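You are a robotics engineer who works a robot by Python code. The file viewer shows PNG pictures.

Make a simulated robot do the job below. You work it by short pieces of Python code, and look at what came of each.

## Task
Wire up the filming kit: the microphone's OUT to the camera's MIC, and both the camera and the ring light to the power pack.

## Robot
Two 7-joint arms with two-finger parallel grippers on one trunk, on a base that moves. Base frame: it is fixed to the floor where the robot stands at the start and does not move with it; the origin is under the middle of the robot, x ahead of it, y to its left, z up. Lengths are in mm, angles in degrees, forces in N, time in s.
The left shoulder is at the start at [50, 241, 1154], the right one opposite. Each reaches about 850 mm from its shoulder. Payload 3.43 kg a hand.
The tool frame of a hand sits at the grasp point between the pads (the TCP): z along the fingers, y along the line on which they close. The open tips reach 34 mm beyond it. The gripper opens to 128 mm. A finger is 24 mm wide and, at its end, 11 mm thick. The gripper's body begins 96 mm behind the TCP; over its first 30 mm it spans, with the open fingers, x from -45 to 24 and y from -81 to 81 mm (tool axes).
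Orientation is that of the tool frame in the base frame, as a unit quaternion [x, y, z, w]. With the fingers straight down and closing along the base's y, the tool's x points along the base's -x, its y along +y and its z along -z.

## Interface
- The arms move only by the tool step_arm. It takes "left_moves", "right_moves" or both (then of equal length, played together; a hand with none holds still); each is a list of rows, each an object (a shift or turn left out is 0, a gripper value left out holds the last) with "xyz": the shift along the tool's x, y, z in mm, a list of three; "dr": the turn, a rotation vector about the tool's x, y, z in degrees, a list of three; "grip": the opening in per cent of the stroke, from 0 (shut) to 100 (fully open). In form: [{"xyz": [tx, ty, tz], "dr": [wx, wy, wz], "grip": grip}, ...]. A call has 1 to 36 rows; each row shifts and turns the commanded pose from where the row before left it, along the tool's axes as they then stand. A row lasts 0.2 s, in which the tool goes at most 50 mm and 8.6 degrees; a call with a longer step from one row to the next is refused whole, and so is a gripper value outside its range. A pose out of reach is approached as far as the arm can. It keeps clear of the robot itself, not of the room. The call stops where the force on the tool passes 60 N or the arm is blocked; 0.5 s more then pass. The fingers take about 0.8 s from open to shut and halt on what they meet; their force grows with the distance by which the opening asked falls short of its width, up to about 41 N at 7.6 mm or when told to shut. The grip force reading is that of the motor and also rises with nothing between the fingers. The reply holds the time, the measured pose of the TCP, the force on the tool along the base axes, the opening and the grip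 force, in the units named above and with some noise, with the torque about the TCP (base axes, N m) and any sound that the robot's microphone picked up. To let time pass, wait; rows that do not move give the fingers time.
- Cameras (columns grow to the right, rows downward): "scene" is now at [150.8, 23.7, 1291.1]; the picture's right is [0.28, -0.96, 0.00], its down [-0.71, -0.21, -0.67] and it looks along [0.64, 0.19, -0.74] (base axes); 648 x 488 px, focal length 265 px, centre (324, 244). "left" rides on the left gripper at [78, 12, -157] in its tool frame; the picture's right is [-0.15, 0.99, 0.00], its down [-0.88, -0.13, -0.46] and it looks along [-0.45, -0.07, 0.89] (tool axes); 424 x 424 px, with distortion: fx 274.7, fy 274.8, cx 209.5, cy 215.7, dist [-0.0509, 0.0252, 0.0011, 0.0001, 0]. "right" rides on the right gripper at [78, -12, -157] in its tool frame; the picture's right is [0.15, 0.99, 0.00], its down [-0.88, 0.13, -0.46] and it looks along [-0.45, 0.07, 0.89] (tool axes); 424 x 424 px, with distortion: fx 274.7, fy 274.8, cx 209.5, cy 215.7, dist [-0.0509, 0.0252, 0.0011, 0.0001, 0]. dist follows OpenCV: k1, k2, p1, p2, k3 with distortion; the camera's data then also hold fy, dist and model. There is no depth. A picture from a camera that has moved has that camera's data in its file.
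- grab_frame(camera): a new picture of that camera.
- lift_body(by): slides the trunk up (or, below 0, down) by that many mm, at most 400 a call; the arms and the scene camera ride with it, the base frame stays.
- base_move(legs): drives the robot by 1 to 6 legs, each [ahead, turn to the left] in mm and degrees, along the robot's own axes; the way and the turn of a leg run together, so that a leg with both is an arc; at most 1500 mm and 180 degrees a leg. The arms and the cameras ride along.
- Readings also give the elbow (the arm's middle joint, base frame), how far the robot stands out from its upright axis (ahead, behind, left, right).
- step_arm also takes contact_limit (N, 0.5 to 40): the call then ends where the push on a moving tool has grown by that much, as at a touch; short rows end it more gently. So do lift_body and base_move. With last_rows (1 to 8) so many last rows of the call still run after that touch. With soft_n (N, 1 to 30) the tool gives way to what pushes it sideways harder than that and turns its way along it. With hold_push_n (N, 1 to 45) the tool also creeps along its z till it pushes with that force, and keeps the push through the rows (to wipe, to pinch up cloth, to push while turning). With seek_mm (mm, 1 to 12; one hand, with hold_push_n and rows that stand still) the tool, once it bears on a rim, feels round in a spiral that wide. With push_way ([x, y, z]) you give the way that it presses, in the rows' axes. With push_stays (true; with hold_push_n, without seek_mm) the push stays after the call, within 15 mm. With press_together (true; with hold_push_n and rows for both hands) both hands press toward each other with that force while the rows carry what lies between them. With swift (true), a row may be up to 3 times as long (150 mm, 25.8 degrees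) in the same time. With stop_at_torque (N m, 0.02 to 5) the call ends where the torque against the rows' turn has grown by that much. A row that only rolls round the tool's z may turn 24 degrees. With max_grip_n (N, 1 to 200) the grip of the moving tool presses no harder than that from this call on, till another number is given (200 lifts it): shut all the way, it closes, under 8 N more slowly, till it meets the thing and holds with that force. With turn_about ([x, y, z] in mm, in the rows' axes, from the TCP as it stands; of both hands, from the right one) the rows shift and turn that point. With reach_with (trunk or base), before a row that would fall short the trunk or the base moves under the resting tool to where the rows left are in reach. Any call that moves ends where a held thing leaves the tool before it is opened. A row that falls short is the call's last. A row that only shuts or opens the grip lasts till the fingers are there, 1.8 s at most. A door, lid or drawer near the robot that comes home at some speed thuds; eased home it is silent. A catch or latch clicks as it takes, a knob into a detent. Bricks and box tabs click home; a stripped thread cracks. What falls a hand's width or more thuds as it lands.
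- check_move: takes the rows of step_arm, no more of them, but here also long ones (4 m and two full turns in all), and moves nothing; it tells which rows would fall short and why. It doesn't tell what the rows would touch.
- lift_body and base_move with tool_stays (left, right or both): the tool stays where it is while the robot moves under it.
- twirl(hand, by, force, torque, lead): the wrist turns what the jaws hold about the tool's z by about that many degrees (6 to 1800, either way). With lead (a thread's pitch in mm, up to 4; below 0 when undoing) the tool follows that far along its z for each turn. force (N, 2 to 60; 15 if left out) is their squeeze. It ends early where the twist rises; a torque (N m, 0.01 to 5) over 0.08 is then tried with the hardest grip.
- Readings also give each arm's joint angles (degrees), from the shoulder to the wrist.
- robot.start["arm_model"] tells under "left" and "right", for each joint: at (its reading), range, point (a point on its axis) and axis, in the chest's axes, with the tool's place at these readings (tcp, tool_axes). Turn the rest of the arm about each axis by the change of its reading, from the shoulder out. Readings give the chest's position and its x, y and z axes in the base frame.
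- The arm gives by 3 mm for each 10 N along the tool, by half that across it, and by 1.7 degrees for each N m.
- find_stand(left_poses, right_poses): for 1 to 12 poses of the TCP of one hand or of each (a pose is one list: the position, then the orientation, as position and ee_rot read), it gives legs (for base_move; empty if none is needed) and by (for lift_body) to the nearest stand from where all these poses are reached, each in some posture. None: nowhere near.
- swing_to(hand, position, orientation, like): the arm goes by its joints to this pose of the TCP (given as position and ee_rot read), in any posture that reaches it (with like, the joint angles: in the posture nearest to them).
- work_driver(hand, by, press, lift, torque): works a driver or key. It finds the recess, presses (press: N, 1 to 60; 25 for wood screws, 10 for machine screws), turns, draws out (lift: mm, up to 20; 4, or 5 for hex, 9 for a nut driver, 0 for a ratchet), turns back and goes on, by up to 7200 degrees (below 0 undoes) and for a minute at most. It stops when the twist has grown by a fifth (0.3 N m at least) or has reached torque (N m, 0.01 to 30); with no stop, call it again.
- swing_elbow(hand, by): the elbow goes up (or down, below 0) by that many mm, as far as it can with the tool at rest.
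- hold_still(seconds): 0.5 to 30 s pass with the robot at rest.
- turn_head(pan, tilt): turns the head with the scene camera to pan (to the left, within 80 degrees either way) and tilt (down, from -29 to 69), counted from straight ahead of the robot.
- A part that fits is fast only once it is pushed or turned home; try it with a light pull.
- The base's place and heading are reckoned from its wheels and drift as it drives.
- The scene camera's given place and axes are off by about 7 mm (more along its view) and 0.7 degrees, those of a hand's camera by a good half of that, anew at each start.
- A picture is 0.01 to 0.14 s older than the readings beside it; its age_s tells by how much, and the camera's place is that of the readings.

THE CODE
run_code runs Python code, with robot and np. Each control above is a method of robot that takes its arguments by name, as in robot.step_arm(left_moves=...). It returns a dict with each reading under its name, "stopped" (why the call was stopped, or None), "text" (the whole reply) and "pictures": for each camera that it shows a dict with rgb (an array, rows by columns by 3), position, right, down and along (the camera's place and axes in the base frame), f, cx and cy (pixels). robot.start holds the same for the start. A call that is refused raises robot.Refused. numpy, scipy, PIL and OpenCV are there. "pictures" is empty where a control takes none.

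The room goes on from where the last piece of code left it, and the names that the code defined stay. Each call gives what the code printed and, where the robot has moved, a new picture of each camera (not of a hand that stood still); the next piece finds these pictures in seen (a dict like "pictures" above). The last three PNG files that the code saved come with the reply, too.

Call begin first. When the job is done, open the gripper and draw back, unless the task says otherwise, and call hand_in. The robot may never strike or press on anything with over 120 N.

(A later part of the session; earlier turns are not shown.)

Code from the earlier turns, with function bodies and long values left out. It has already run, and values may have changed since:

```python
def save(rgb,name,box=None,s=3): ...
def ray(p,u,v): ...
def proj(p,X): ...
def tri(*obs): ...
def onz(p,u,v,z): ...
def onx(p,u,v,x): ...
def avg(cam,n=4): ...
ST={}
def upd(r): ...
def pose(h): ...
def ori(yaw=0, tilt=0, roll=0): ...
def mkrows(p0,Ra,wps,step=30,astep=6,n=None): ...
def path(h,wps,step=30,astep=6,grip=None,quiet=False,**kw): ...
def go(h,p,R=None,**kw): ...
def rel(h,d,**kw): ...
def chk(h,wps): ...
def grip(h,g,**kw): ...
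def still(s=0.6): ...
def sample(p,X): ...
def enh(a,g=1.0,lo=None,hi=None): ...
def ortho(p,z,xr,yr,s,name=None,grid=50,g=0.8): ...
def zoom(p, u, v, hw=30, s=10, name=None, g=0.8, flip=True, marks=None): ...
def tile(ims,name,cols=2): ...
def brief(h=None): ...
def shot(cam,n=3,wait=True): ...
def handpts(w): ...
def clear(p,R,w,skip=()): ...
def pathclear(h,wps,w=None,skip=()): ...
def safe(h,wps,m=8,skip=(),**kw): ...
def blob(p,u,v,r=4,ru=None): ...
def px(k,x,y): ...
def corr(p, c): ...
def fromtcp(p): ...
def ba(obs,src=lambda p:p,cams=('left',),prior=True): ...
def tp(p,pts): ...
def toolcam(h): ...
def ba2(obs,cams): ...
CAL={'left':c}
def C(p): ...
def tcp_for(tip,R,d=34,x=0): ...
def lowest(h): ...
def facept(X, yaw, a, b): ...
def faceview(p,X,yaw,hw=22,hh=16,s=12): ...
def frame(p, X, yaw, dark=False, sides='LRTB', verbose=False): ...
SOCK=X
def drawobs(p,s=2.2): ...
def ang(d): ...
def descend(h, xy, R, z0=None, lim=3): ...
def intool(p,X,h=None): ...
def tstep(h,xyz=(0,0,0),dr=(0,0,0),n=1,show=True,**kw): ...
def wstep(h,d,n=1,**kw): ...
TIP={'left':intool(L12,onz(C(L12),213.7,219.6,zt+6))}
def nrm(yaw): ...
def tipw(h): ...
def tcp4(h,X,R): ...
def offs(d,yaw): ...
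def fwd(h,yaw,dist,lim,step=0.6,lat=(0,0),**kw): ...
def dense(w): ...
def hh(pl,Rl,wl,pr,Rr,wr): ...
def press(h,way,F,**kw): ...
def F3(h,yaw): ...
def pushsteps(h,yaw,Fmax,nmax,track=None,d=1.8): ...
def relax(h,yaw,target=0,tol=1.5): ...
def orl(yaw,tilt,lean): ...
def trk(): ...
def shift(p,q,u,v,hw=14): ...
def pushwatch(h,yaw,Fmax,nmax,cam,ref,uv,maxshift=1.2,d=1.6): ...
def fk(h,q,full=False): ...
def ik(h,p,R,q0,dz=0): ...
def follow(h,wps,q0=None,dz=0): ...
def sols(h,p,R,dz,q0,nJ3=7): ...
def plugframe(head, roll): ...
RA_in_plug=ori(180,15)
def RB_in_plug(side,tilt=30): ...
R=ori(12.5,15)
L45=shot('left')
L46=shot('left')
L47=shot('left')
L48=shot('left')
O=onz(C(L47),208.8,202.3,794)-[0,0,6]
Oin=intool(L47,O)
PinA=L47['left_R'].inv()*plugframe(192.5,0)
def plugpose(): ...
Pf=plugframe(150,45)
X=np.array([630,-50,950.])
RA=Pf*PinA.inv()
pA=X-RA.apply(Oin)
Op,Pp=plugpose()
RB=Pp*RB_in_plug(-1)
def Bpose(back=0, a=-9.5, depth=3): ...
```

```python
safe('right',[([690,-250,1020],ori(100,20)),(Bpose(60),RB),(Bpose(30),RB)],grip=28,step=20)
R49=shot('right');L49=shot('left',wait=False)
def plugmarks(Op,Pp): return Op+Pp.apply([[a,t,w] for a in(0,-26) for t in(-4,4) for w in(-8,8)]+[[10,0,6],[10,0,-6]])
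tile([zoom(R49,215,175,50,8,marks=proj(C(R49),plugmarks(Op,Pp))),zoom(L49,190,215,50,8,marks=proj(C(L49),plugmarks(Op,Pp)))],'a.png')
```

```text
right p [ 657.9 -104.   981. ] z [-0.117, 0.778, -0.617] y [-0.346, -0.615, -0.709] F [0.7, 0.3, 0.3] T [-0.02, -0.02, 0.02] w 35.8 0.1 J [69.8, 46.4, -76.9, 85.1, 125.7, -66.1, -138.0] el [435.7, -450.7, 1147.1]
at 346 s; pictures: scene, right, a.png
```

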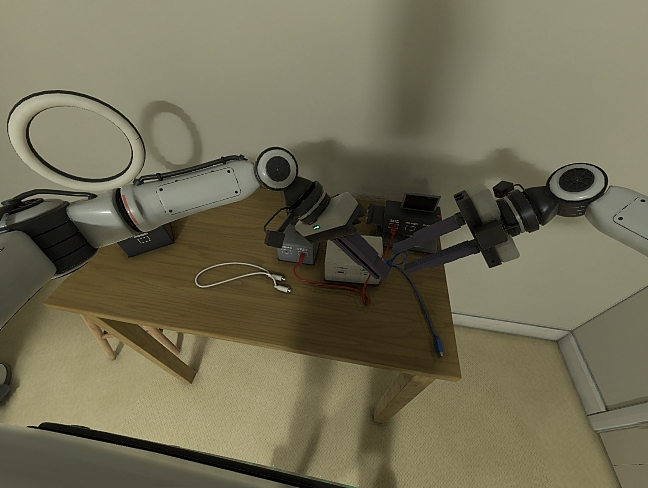

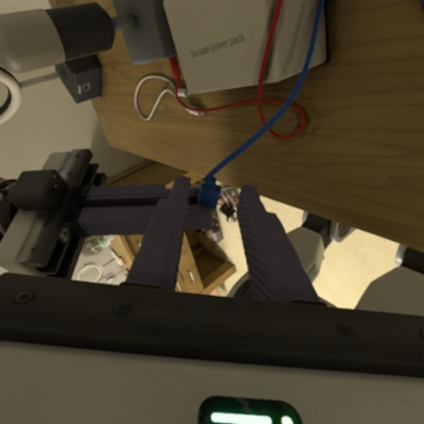

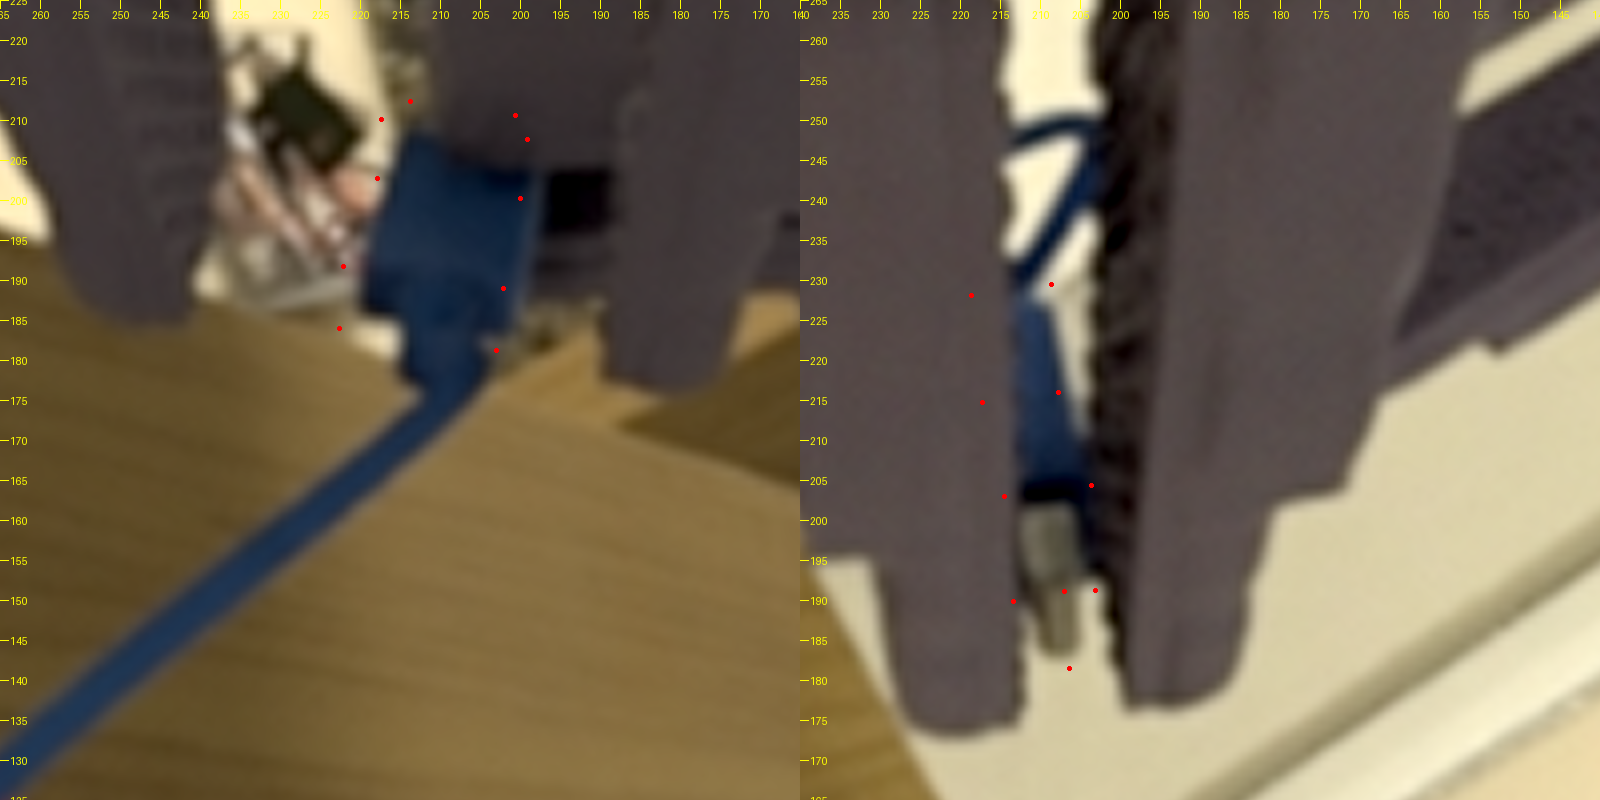

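```python
tstep('right',[0,-2,15],n=5,contact_limit=3)
R50=shot('right');L50=shot('left',wait=False)
tstep('right',[0,0,14],n=12,contact_limit=3)
R51=shot('right');L51=shot('left',wait=False);brief('left')
tile([zoom(R50,215,195,45,7,g=0.6),zoom(L50,200,215,45,7,g=0.6),zoom(R51,215,195,45,7,g=0.6),zoom(L51,200,215,45,7,g=0.6)],'a.png')
```

```text
right p [656.2 -91.8 974.3] z [-0.119, 0.776, -0.619] y [-0.344, -0.617, -0.708] F [-0.4, 0.1, -0.4] T [-0.01, 0.05, 0.0] w 35.8 0.0 J [69.2, 45.1, -77.1, 85.4, 124.5, -64.5, -137.1] el [439.9, -449.2, 1141.4]
right p [654.2 -81.2 966.8] z [-0.119, 0.778, -0.617] y [-0.347, -0.615, -0.708] F [0.6, -0.7, 0.3] T [-0.02, 0.03, 0.01] w 35.8 0.1 J [68.3, 43.8, -77.3, 85.7, 123.4, -63.0, -136.4] el [443.1, -442.4, 1136.6]
left p [629.1 -26.  968.8] z [-0.113, -0.722, -0.682] y [0.36, 0.61, -0.706] F [0.2, 0.2, -0.7] T [0.0, -0.01, 0.0] w 8.1 41.4 J [67.3, 31.8, -74.8, 92.0, 105.2, -59.6, 24.5] el [476.3, 388.3, 1121.9]
at 351 s; pictures: scene, right, a.png
```

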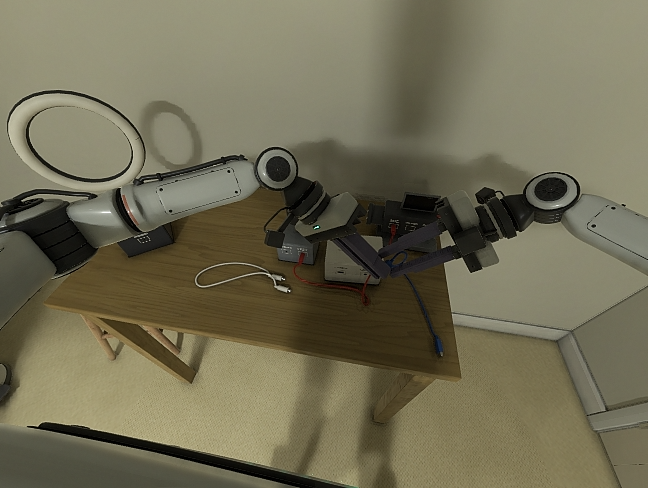

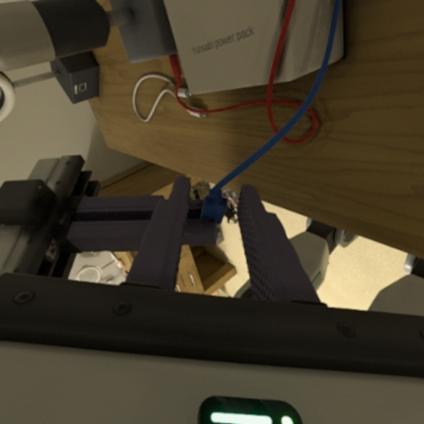

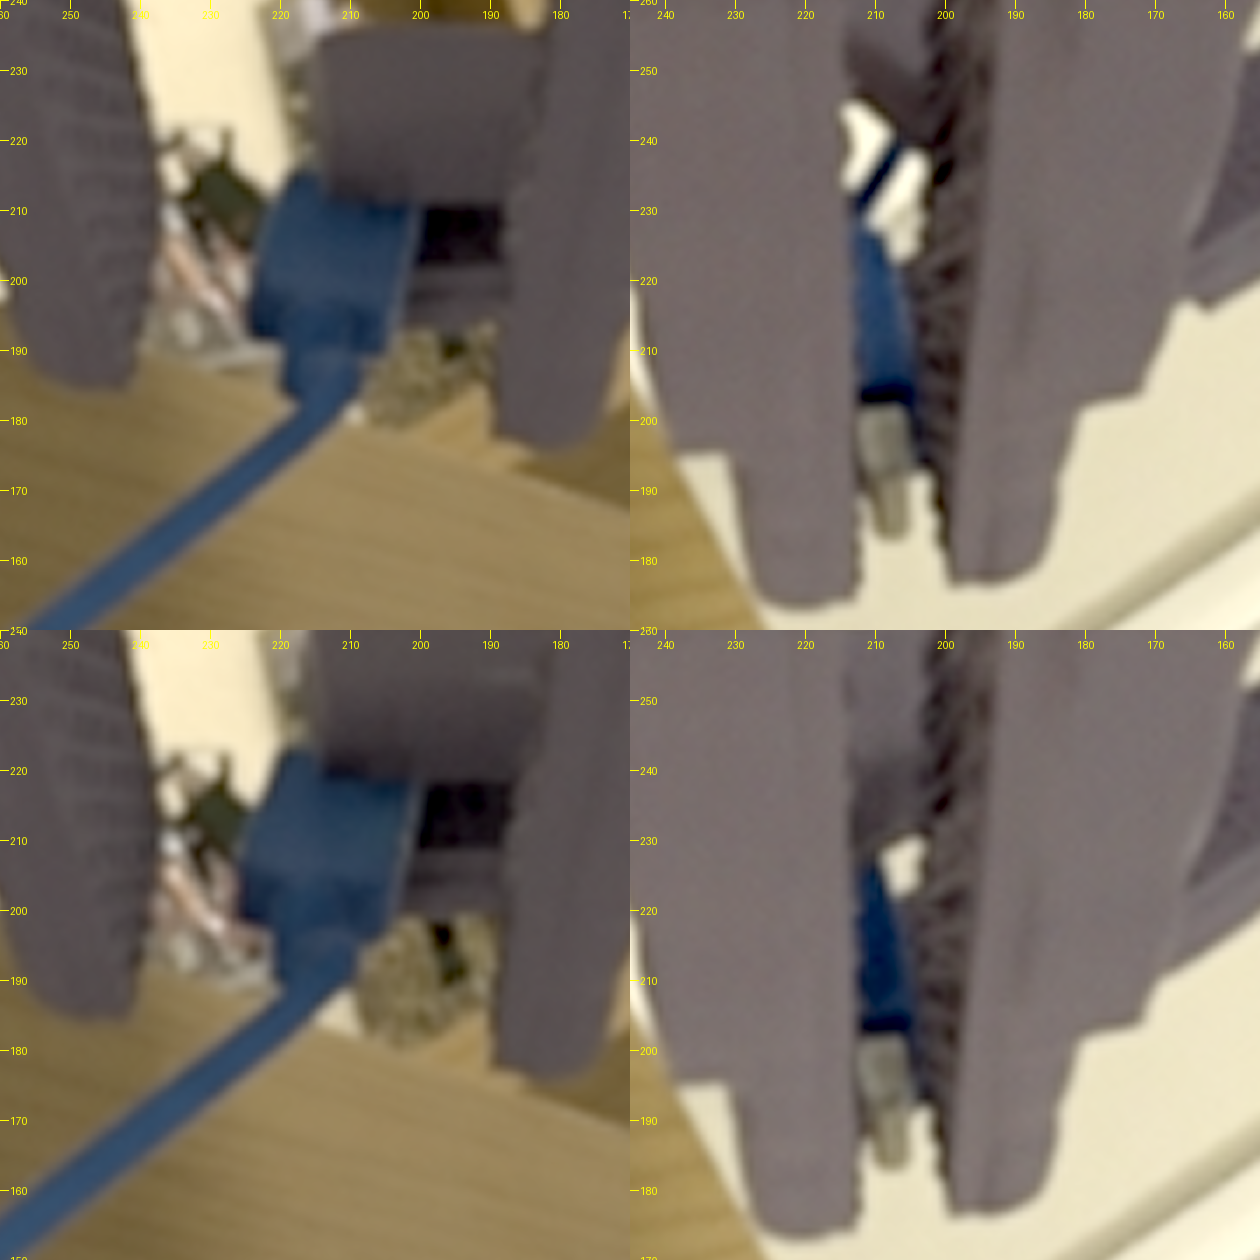

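```python
pr,Rr=pose('right');w=ST['right_grip_width']
fc=pr+Rr.apply([[x,s*w/2,z] for s in(-1,1) for x,z in[(-12,34),(12,34),(-12,20)]])
Op,Pp=plugpose();print(Pp.inv().apply(fc-Op))
tile([zoom(R51,215,205,30,13,g=0.6,marks=proj(C(R51),np.vstack([plugmarks(Op,Pp),fc]))),zoom(L51,200,225,30,13,g=0.6,marks=proj(C(L51),fc))],'a.png')
print(proj(C(L51),fc))
```

```text
[[ -9.3  -1.   20. ]
 [-30.2 -12.9  20. ]
 [-16.3  11.2  20. ]
 [ -9.3  -1.1 -15.8]
 [-30.2 -13.  -15.8]
 [-16.3  11.1 -15.8]]
[[212.7 224.4]
 [231.7 241.9]
 [197.6 233.2]
 [210.7 194.1]
 [227.6 211.2]
 [197.4 202.6]]
at 351 s; pictures: a.png
```

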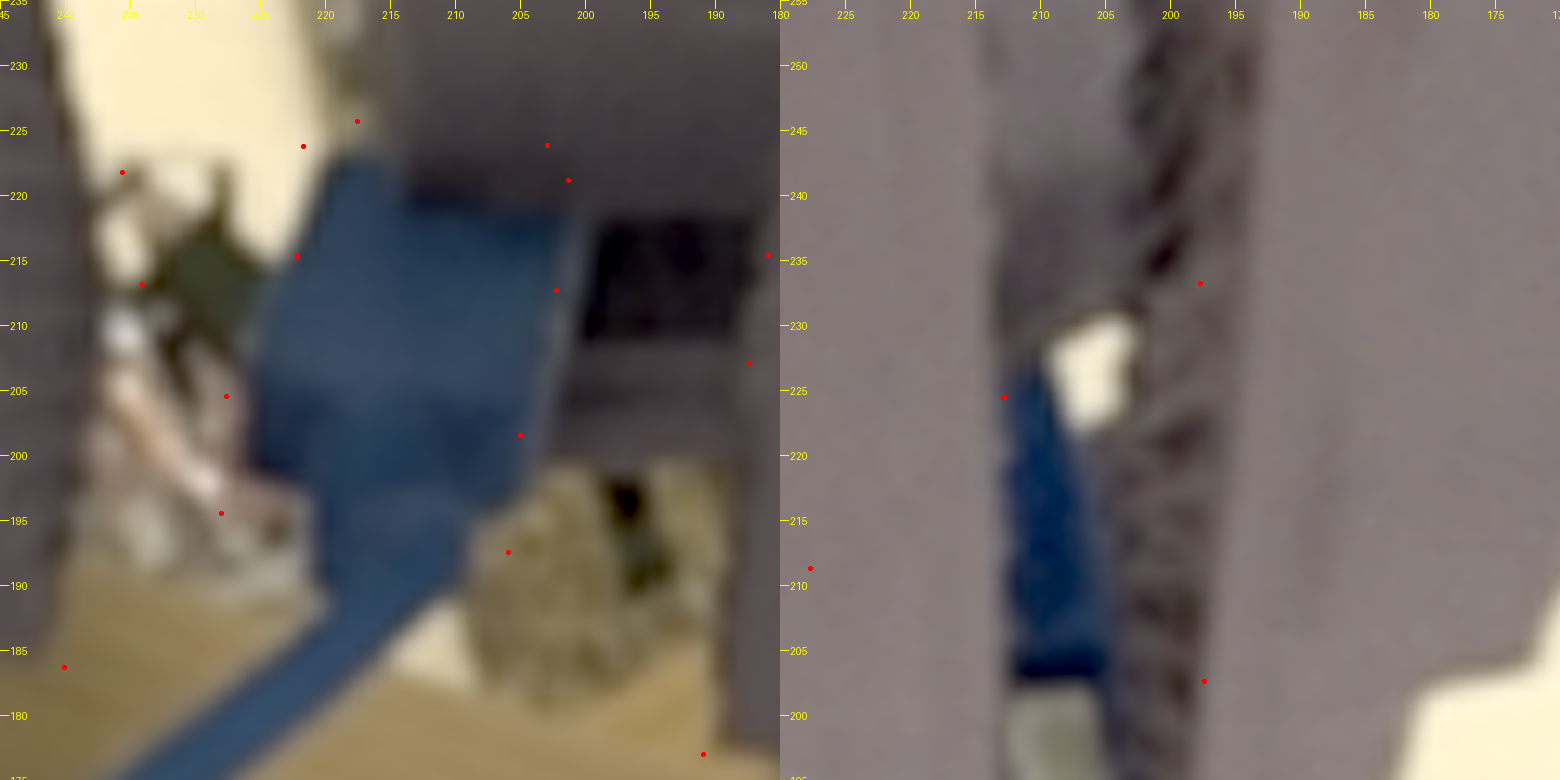

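```python
wstep('right',Pp.apply([2,0,0])+Rr.apply([0,0.8,0]),n=2,contact_limit=3)
grip('right',0,max_grip_n=200);brief('left')
R52=shot('right');L52=shot('left',wait=False);Op,Pp=plugpose()
grip('left',22)
L53=shot('left');R53=shot('right',wait=False);brief()
tile([zoom(R52,215,210,35,9,g=0.6),zoom(L52,208,205,35,9,g=0.6),zoom(R53,215,210,35,9,g=0.6),zoom(L53,208,205,35,9,g=0.6)],'a.png')
```

```text
right p [651.6 -79.7 964.7] z [-0.119, 0.778, -0.617] y [-0.347, -0.615, -0.708] F [0.5, -0.3, 0.6] T [-0.02, 0.03, 0.01] w 35.8 0.0 J [68.1, 44.1, -77.3, 86.3, 123.2, -62.6, -136.1] el [441.3, -444.1, 1135.4]
right p [651.6 -80.  964.3] z [-0.119, 0.776, -0.619] y [-0.348, -0.616, -0.706] F [-0.3, 0.1, -0.8] T [-0.03, 0.0, -0.03] w 15.8 40.9 J [68.0, 44.1, -77.3, 86.3, 123.2, -62.6, -136.2] el [441.3, -444.1, 1135.4]
left p [629.2 -26.  968.9] z [-0.111, -0.723, -0.682] y [0.361, 0.61, -0.705] F [-0.3, 0.1, -0.1] T [0.04, -0.02, 0.07] w 8.1 40.9 J [67.3, 31.8, -74.8, 92.1, 105.2, -59.6, 24.6] el [476.3, 388.3, 1121.9]
left p [629.2 -26.  968.8] z [-0.111, -0.723, -0.682] y [0.361, 0.61, -0.705] F [-0.1, -0.8, -1.3] T [0.01, -0.01, -0.03] w 27.8 0.1 J [67.3, 31.8, -74.8, 92.1, 105.2, -59.6, 24.6] el [476.3, 388.3, 1121.9]
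left p [629.2 -26.  968.9] z [-0.111, -0.723, -0.682] y [0.361, 0.61, -0.705] F [-0.2, 0.4, 1.0] T [0.0, 0.02, 0.03] w 27.8 0.0 J [67.3, 31.8, -74.8, 92.1, 105.2, -59.6, 24.6] el [476.3, 388.3, 1121.9]
right p [651.6 -80.  964.3] z [-0.118, 0.777, -0.618] y [-0.344, -0.616, -0.709] F [-0.2, 0.6, 0.4] T [0.0, 0.03, 0.01] w 15.8 41.1 J [68.0, 44.1, -77.3, 86.3, 123.2, -62.6, -136.2] el [441.3, -444.1, 1135.4]
at 355 s; pictures: scene, right, left, a.png
```

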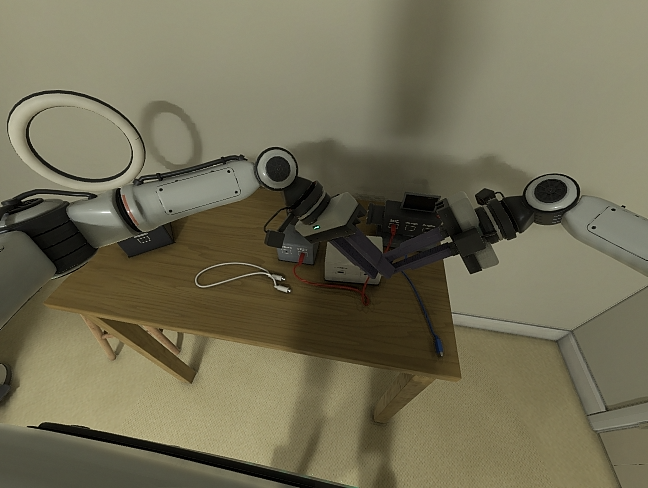

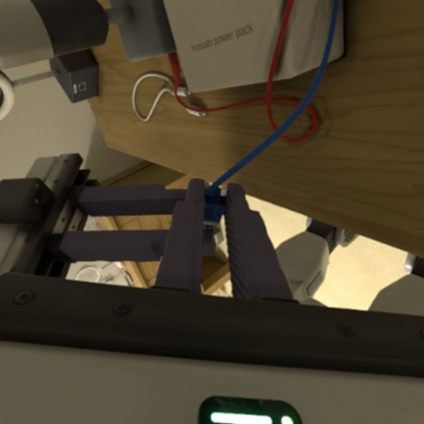

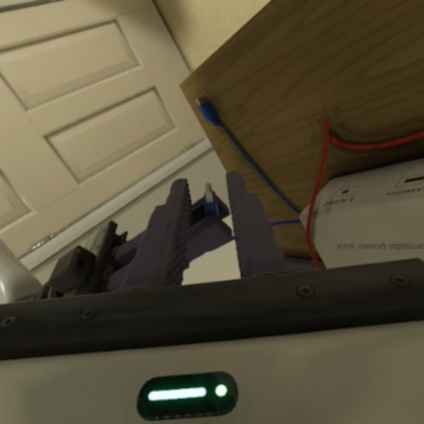

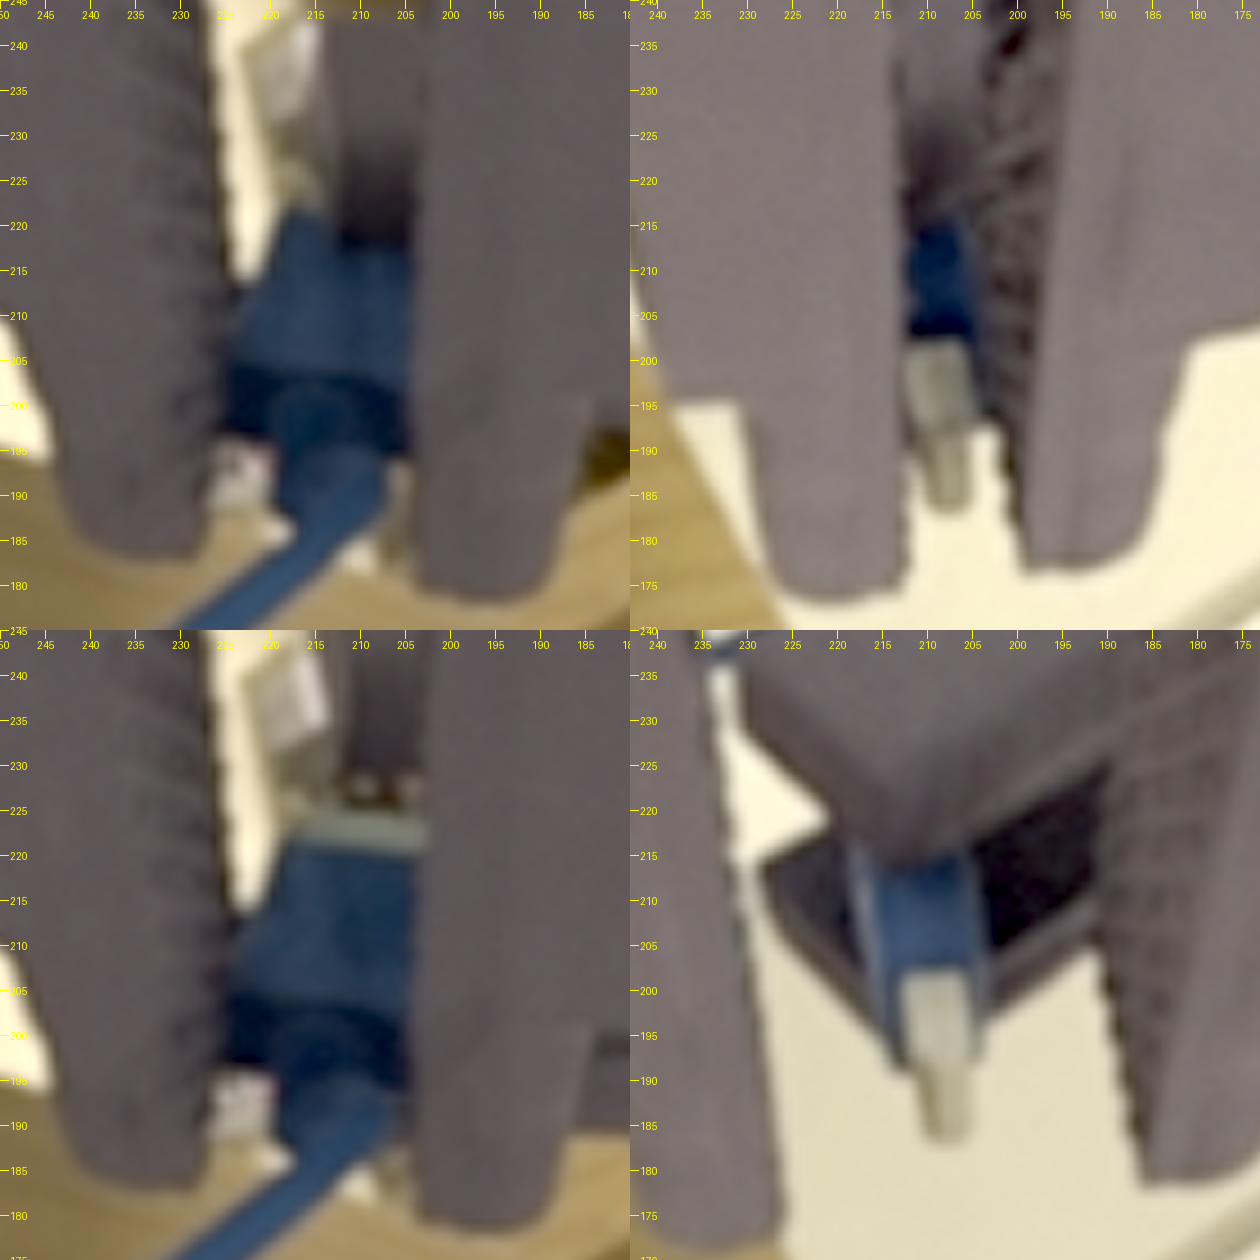

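```python
pr,Rr=pose('right')
t=Rr.inv().apply(Op+Pp.apply([9.5,0,0])-pr);print(t);t[1]=0
aB=Rr.inv().apply(Pp.apply([1,0,0]));tB=Rr.inv().apply(Pp.apply([0,1,0]));print(np.round(aB,3).tolist(),np.round(tB,3).tolist())
tc=corr(toolcam('right'),CAL['right'])
print(proj(tc,[t+tB*1,t-aB*3+tB*2.25,t-aB*9.5+tB*4,t-aB*35+tB*4,t-aB*35-tB*4]))
TIP['right']=t
tstep('left',[0,0,-60],n=6)
safe('left',[([580,130,1010],ori(-30,30))],grip=100)
safe('right',[([670,-100,980],ori(140,30)),([680,-110,990],ori(70,25)),([720,-140,970],ori(0,30))],step=15,astep=4)
S6=shot('scene');zoom(S6,380,290,100,5,'a.png',flip=False)
```

```text
[-26.9   0.   39.5]
[-0.868, -0.001, 0.496] [-0.496, -0.002, -0.868]
[[208.  224.8]
 [208.3 224.2]
 [209.2 221.7]
 [213.8 202.2]
 [214.5 193.1]]
left p [ 635.7   17.2 1011.5] z [-0.111, -0.723, -0.682] y [0.361, 0.61, -0.705] F [-0.1, 0.4, -0.1] T [0.01, 0.01, 0.0] w 27.8 0.1 J [70.8, 37.9, -72.2, 93.9, 110.7, -64.7, 22.7] el [465.5, 414.0, 1144.6]
left p [ 581.4  130.4 1009. ] z [0.432, -0.252, -0.866] y [0.5, 0.866, -0.002] F [-0.2, 0.1, 0.2] T [0.02, 0.01, -0.02] w 127.6 0.1 J [80.3, 54.9, -82.7, 136.8, 61.8, -75.1, 54.1] el [413.7, 481.8, 1194.1]
right p [ 722.1 -140.5  970.5] z [0.497, -0.001, -0.868] y [-0.003, 1.0, -0.003] F [0.1, -0.7, 0.4] T [-0.01, 0.0, 0.0] w 15.8 40.8 J [96.1, 35.3, -106.5, 105.7, 61.2, -67.7, 78.7] el [482.2, -407.5, 1247.3]
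at 370 s; pictures: scene, right, left, a.png
```

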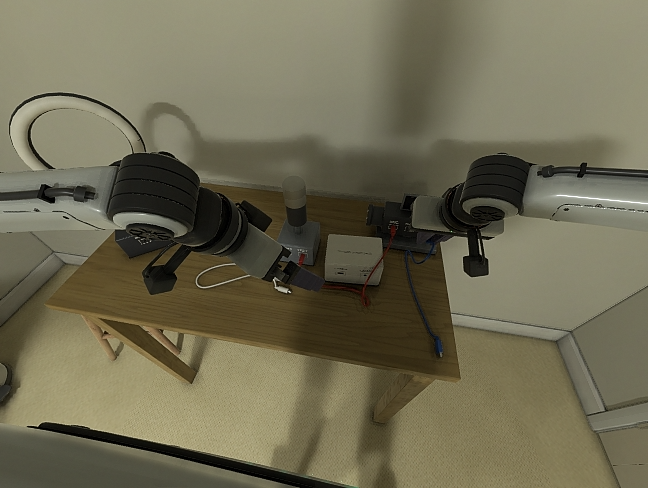

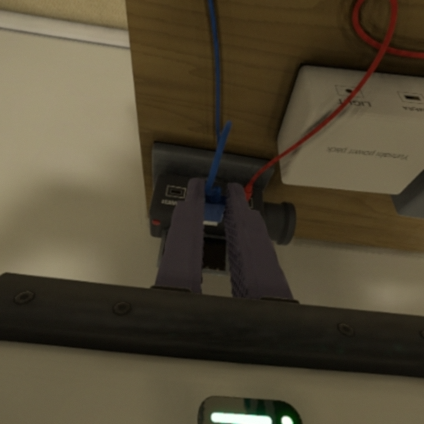

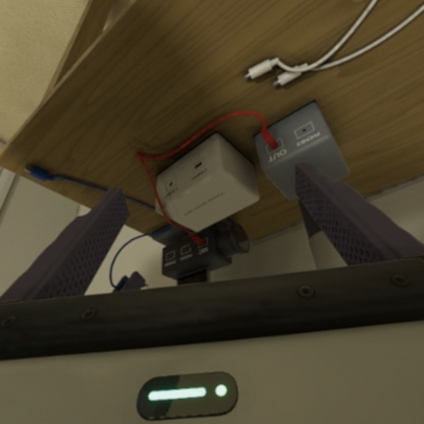

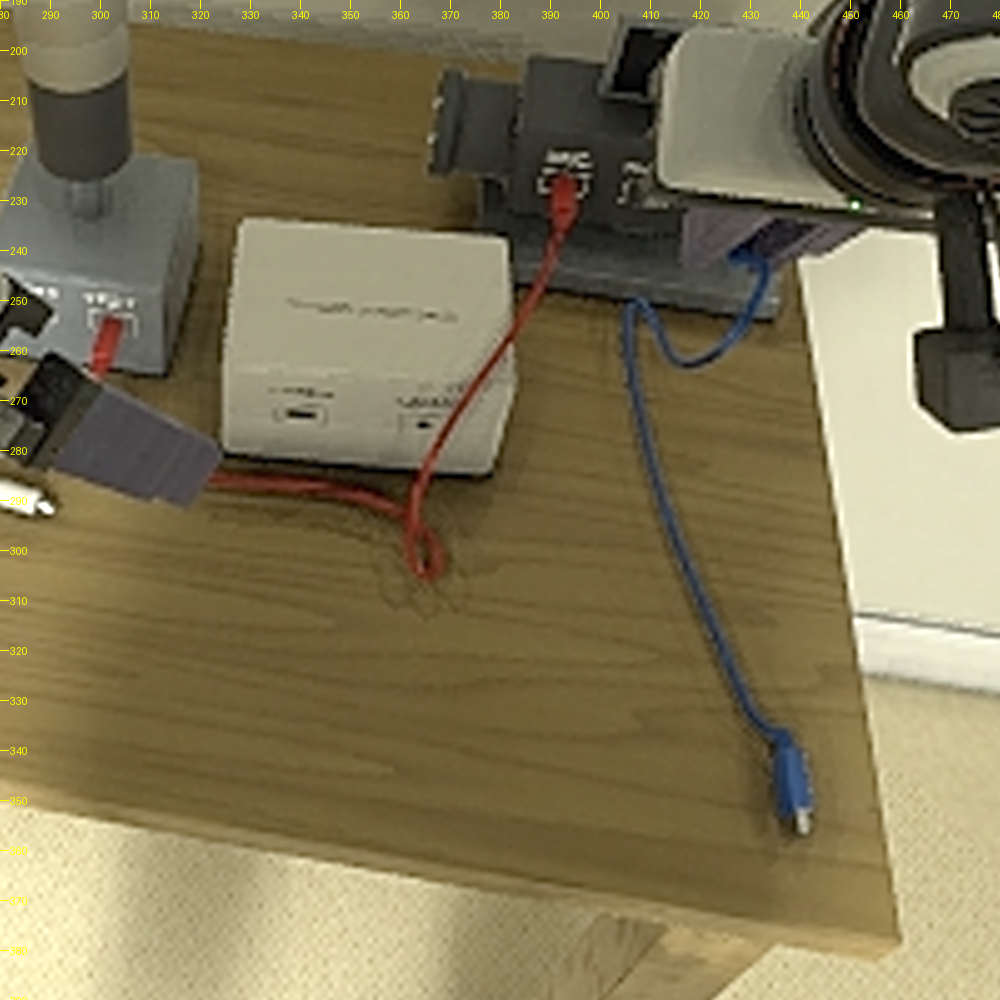

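```python
R=ori(-2.5,30);Xs=SOCK['cw']+[1.5,0,0]
safe('right',[(tcp4('right',Xs+[-45,0,35],R),R),(tcp4('right',Xs-nrm(-2.5)*25,R),R)],step=10)
Rl=ori(-45,50);pl=np.array([715,-5,915.]);print(hh(pl,Rl,128,*pose('right'),16))
safe('left',[([650,60,960],ori(-40,42)),(pl,Rl)])
R54=shot('right');L54=shot('left',wait=False)
m=proj(C(L54),[Xs,tipw('right')])
tile([zoom(R54,225,225,55,7,g=0.6,marks=proj(C(R54),[Xs,tipw('right'),SOCK['cp']])),zoom(L54,*m[1],35,11,g=0.6,marks=m)],'a.png')
```

```text
right p [ 791.9 -178.2  868.2] z [0.498, -0.022, -0.867] y [0.042, 0.999, -0.001] F [-0.1, -0.4, 0.1] T [-0.03, -0.02, -0.01] w 15.8 41.6 J [83.8, 30.2, -109.3, 82.5, 56.5, -53.5, 71.5] el [495.1, -381.4, 1191.1]
51.52747351678639
left p [713.5  -3.3 914.6] z [0.539, -0.536, -0.65] y [0.706, 0.708, 0.002] F [0.5, 0.2, -0.3] T [0.0, -0.02, 0.01] w 127.6 0.1 J [64.2, 33.7, -87.0, 102.4, 37.1, -40.7, 39.8] el [463.2, 395.6, 1109.4]
at 376 s; pictures: scene, right, left, a.png
```

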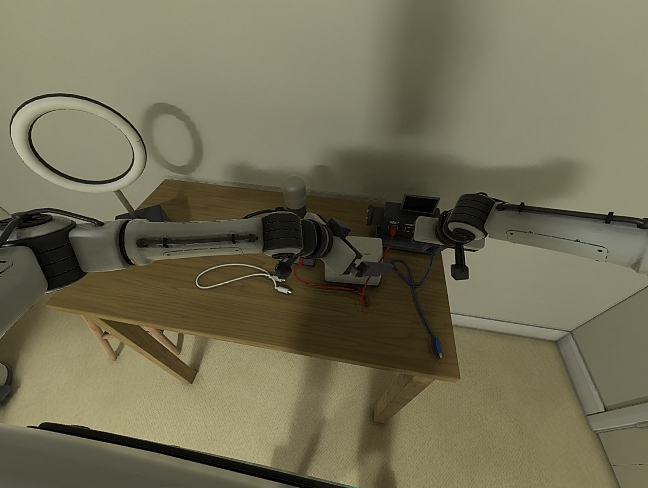

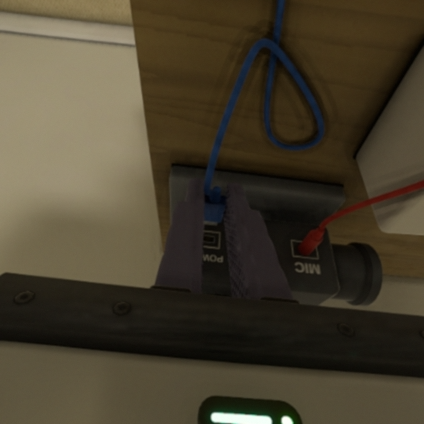

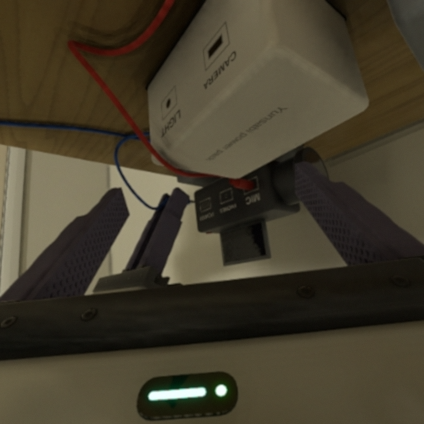

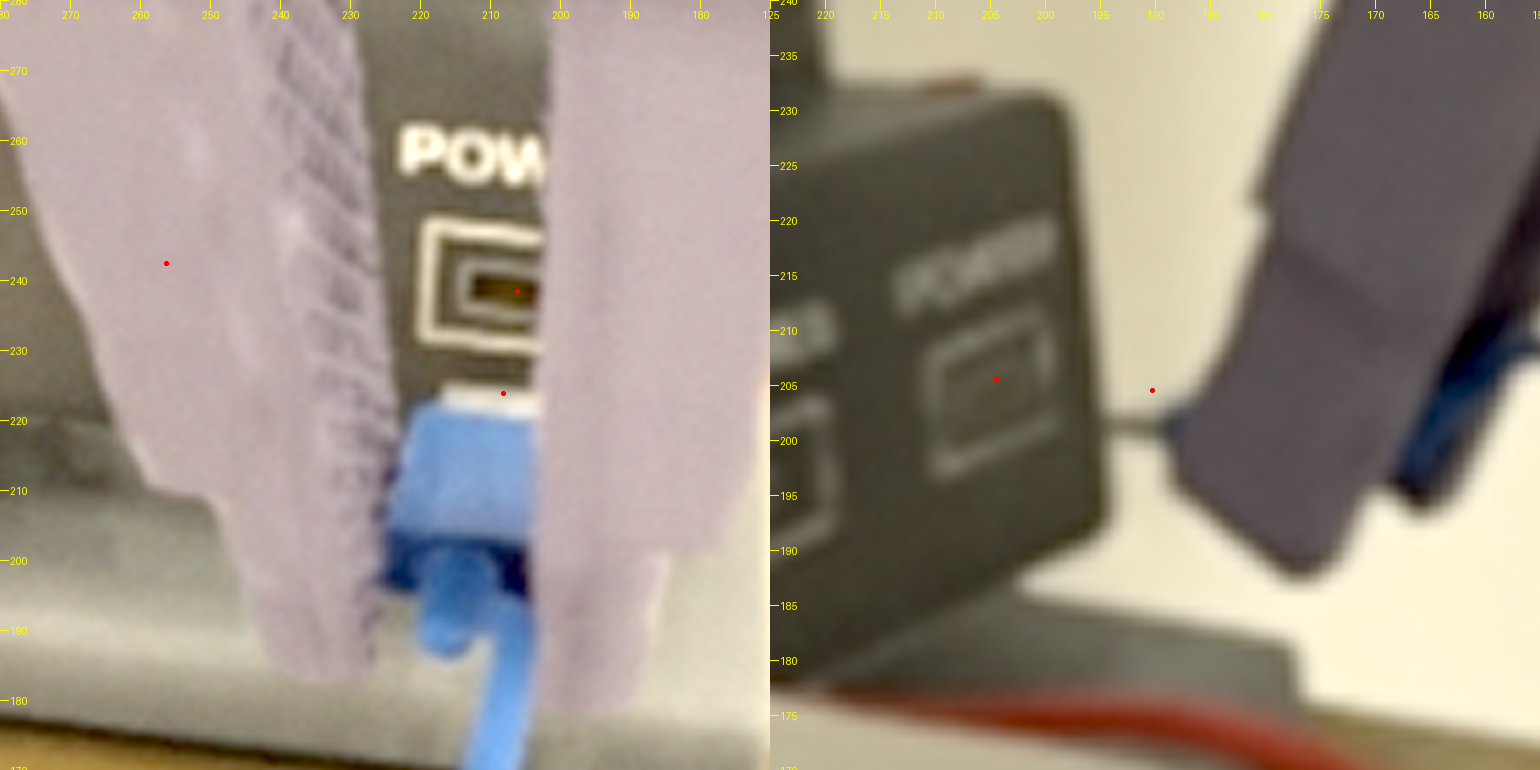

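```python
pr,Rr=pose('right');w=ST['right_grip_width']
fc=pr+Rr.apply([[x,y,34] for x in(-12,12) for y in(w/2,w/2+11,-w/2)])
pm=pr+Rr.apply([TIP['right']+np.array([0,y,0])-aB*k for y in(-6,6) for k in(0,9.5)])
L55=shot('left',6)
print(proj(C(L55),fc),proj(C(L55),pm))
zoom(L55,185,202,28,18,'a.png',g=0.5,marks=proj(C(L55),np.vstack([fc,pm,Xs])))
```

```text
[[184.8 199.8]
 [189.6 197.5]
 [178.1 203. ]
 [171.8 189.6]
 [176.5 186.9]
 [165.3 193.1]] [[187.7 205.6]
 [182.5 204.9]
 [192.8 203.3]
 [187.6 202.5]]
at 377 s; pictures: scene, a.png
```

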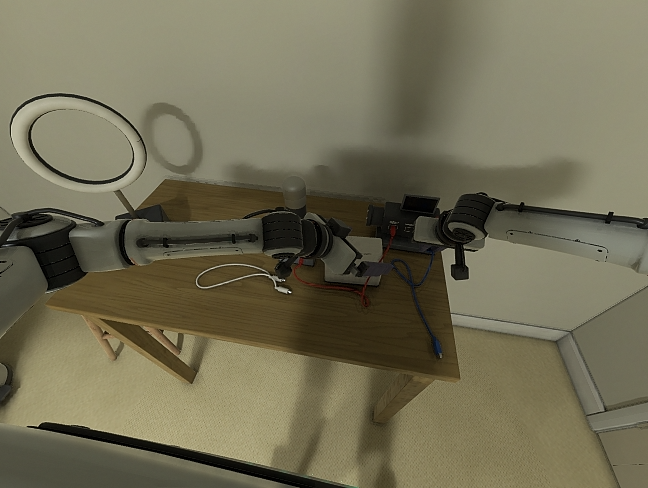

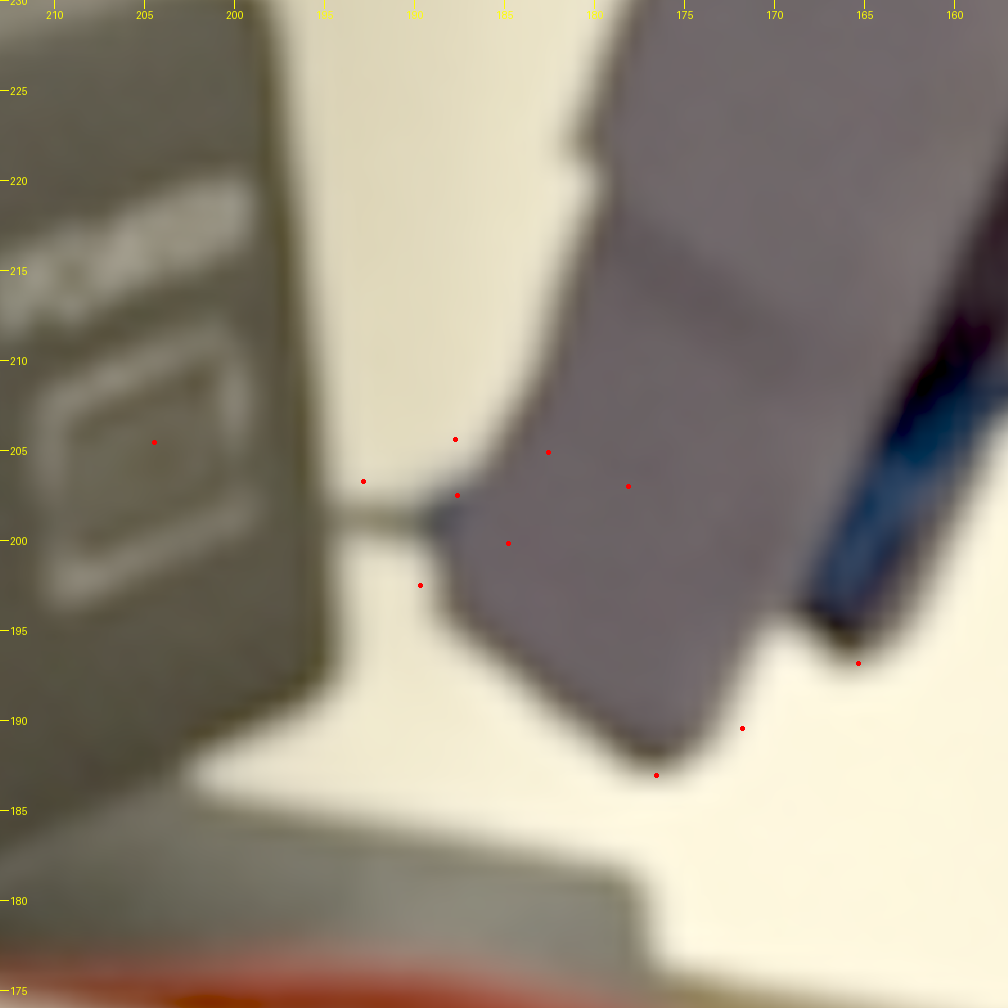

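```python
TIP['right'][1]=0.5
uv,off,size=frame(C(R54),Xs,-2.5,sides='LTB',verbose=True)
uv2,off2,size2=frame(C(R54),[865.5,-89.5,845.3],-2.5,sides='LRT',verbose=True)
uvl,offl,_=frame(C(L55),Xs,-2.5,verbose=True)
uvl2,offl2,_=frame(C(L55),[863.5,-135,845.6],-2.5,verbose=True)
H=tri((C(R54),*uv),(C(L55),*uvl));print(H,onz(C(R54),*uv,845.8),onz(C(R54),*uv2,845.3),tipw('right'))
d=facept(Xs,-2.5,off[0],off[1])-tipw('right');print(offs(d,-2.5))
wstep('right',d-nrm(-2.5)*6,n=4,contact_limit=4)
R56=shot('right');L56=shot('left',4,wait=False)
tile([zoom(R56,212,228,22,18,g=0.6),zoom(L56,200,203,22,18,g=0.5)],'a.png')
```

```text
off [-0.12, 0.03] size [nan, 15.49]
off [-0.03, -0.82] size [23.55, nan]
off [1.0, -1.21] size [22.67, 15.8]
off [0.53, -1.05] size [22.53, 15.78]
(array([ 862.8, -179.9,  844.9]), array([0.5, 0.5])) [ 862.2 -179.9  845.8] [864.  -90.2 845.3] [ 835.  -179.4  847.2]
[26.5  0.7 -1. ]
right p [ 814.3 -177.8  866.1] z [0.5, -0.02, -0.866] y [0.041, 0.999, 0.001] F [-1.0, -0.5, 0.3] T [0.02, 0.01, 0.0] w 15.8 41.2 J [83.0, 27.7, -108.3, 76.1, 59.2, -52.0, 67.1] el [503.3, -371.3, 1186.8]
at 379 s; pictures: scene, right, a.png
```

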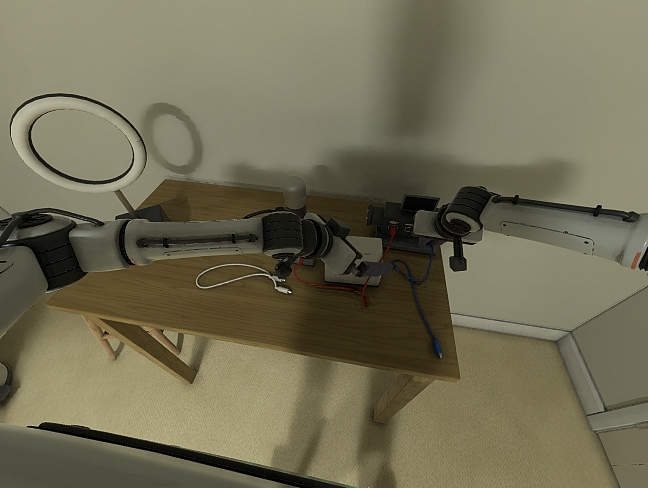

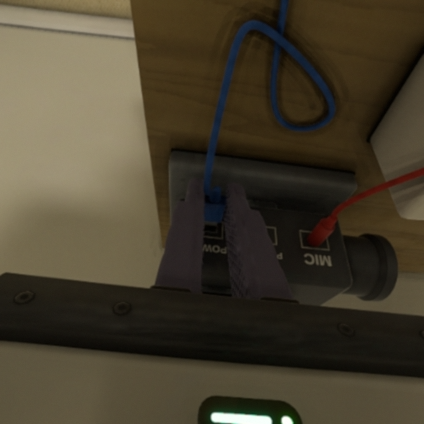

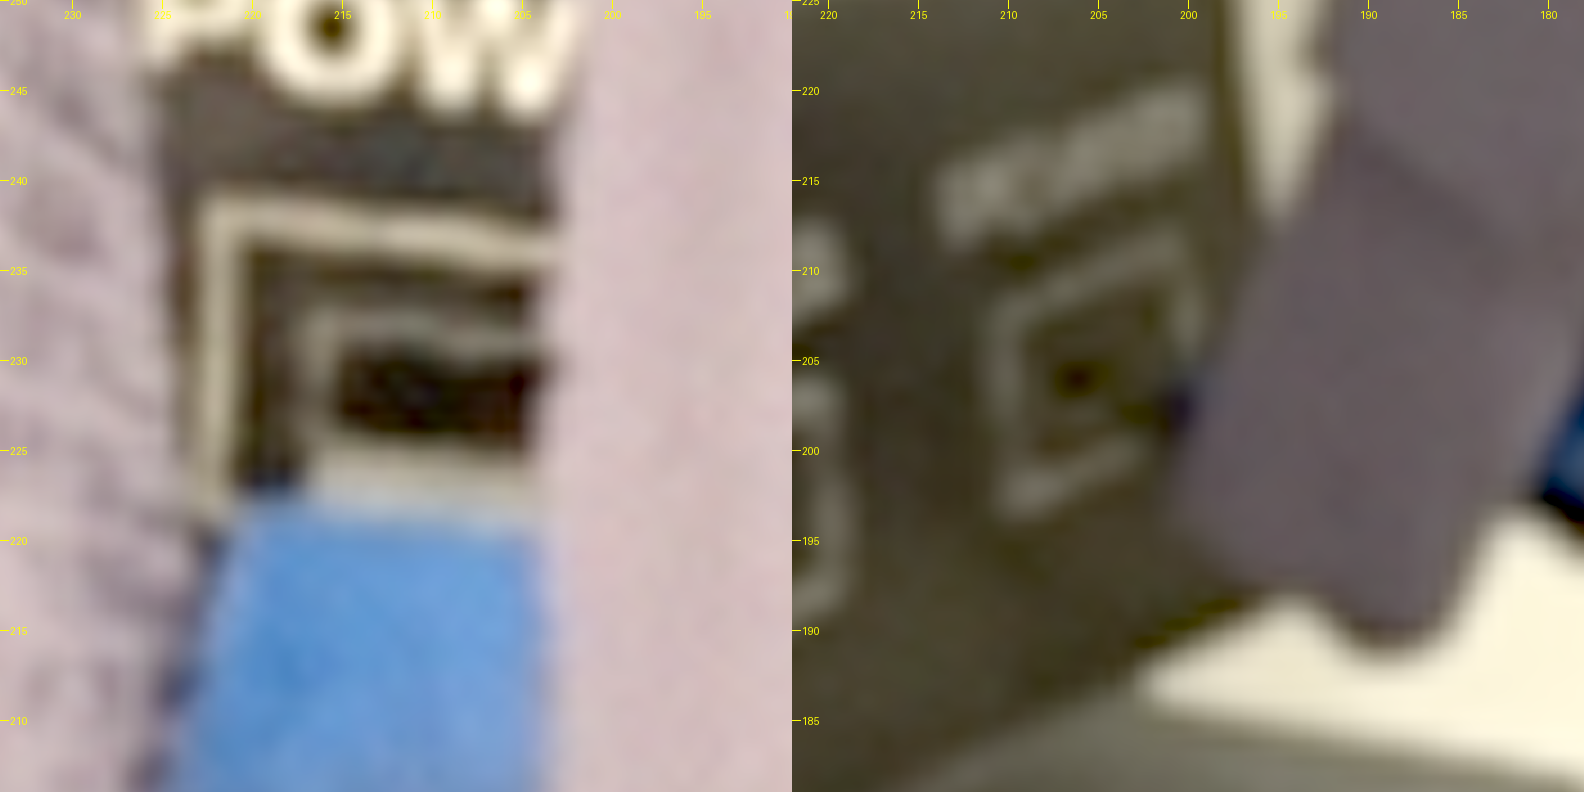

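```python
fwd('right',-2.3,2,None,lat=(-0.5,0))
fwd('right',-2.3,12,5)
R57=shot('right');L57=shot('left',4,wait=False)
tile([zoom(R57,212,218,22,18,g=0.6),zoom(L57,200,203,22,18,g=0.5)],'a.png')
```

```text
tip [ 856.7 -179.   845.4] F(n,l,u) [ 0.2 -0.1 -0.1] T [0.0, -0.01, 0.01] w 15.8 []
tip [ 864.1 -178.3  845.6] F(n,l,u) [-1.1 -0.4  0. ] T [0.02, -0.01, -0.01] w 15.8 ["stopped in row 12 (right hand): the force on the tool changed by as much as was asked; the commanded pose now lies on the row's line, as far along as the tool got"]
at 384 s; pictures: scene, right, a.png
```

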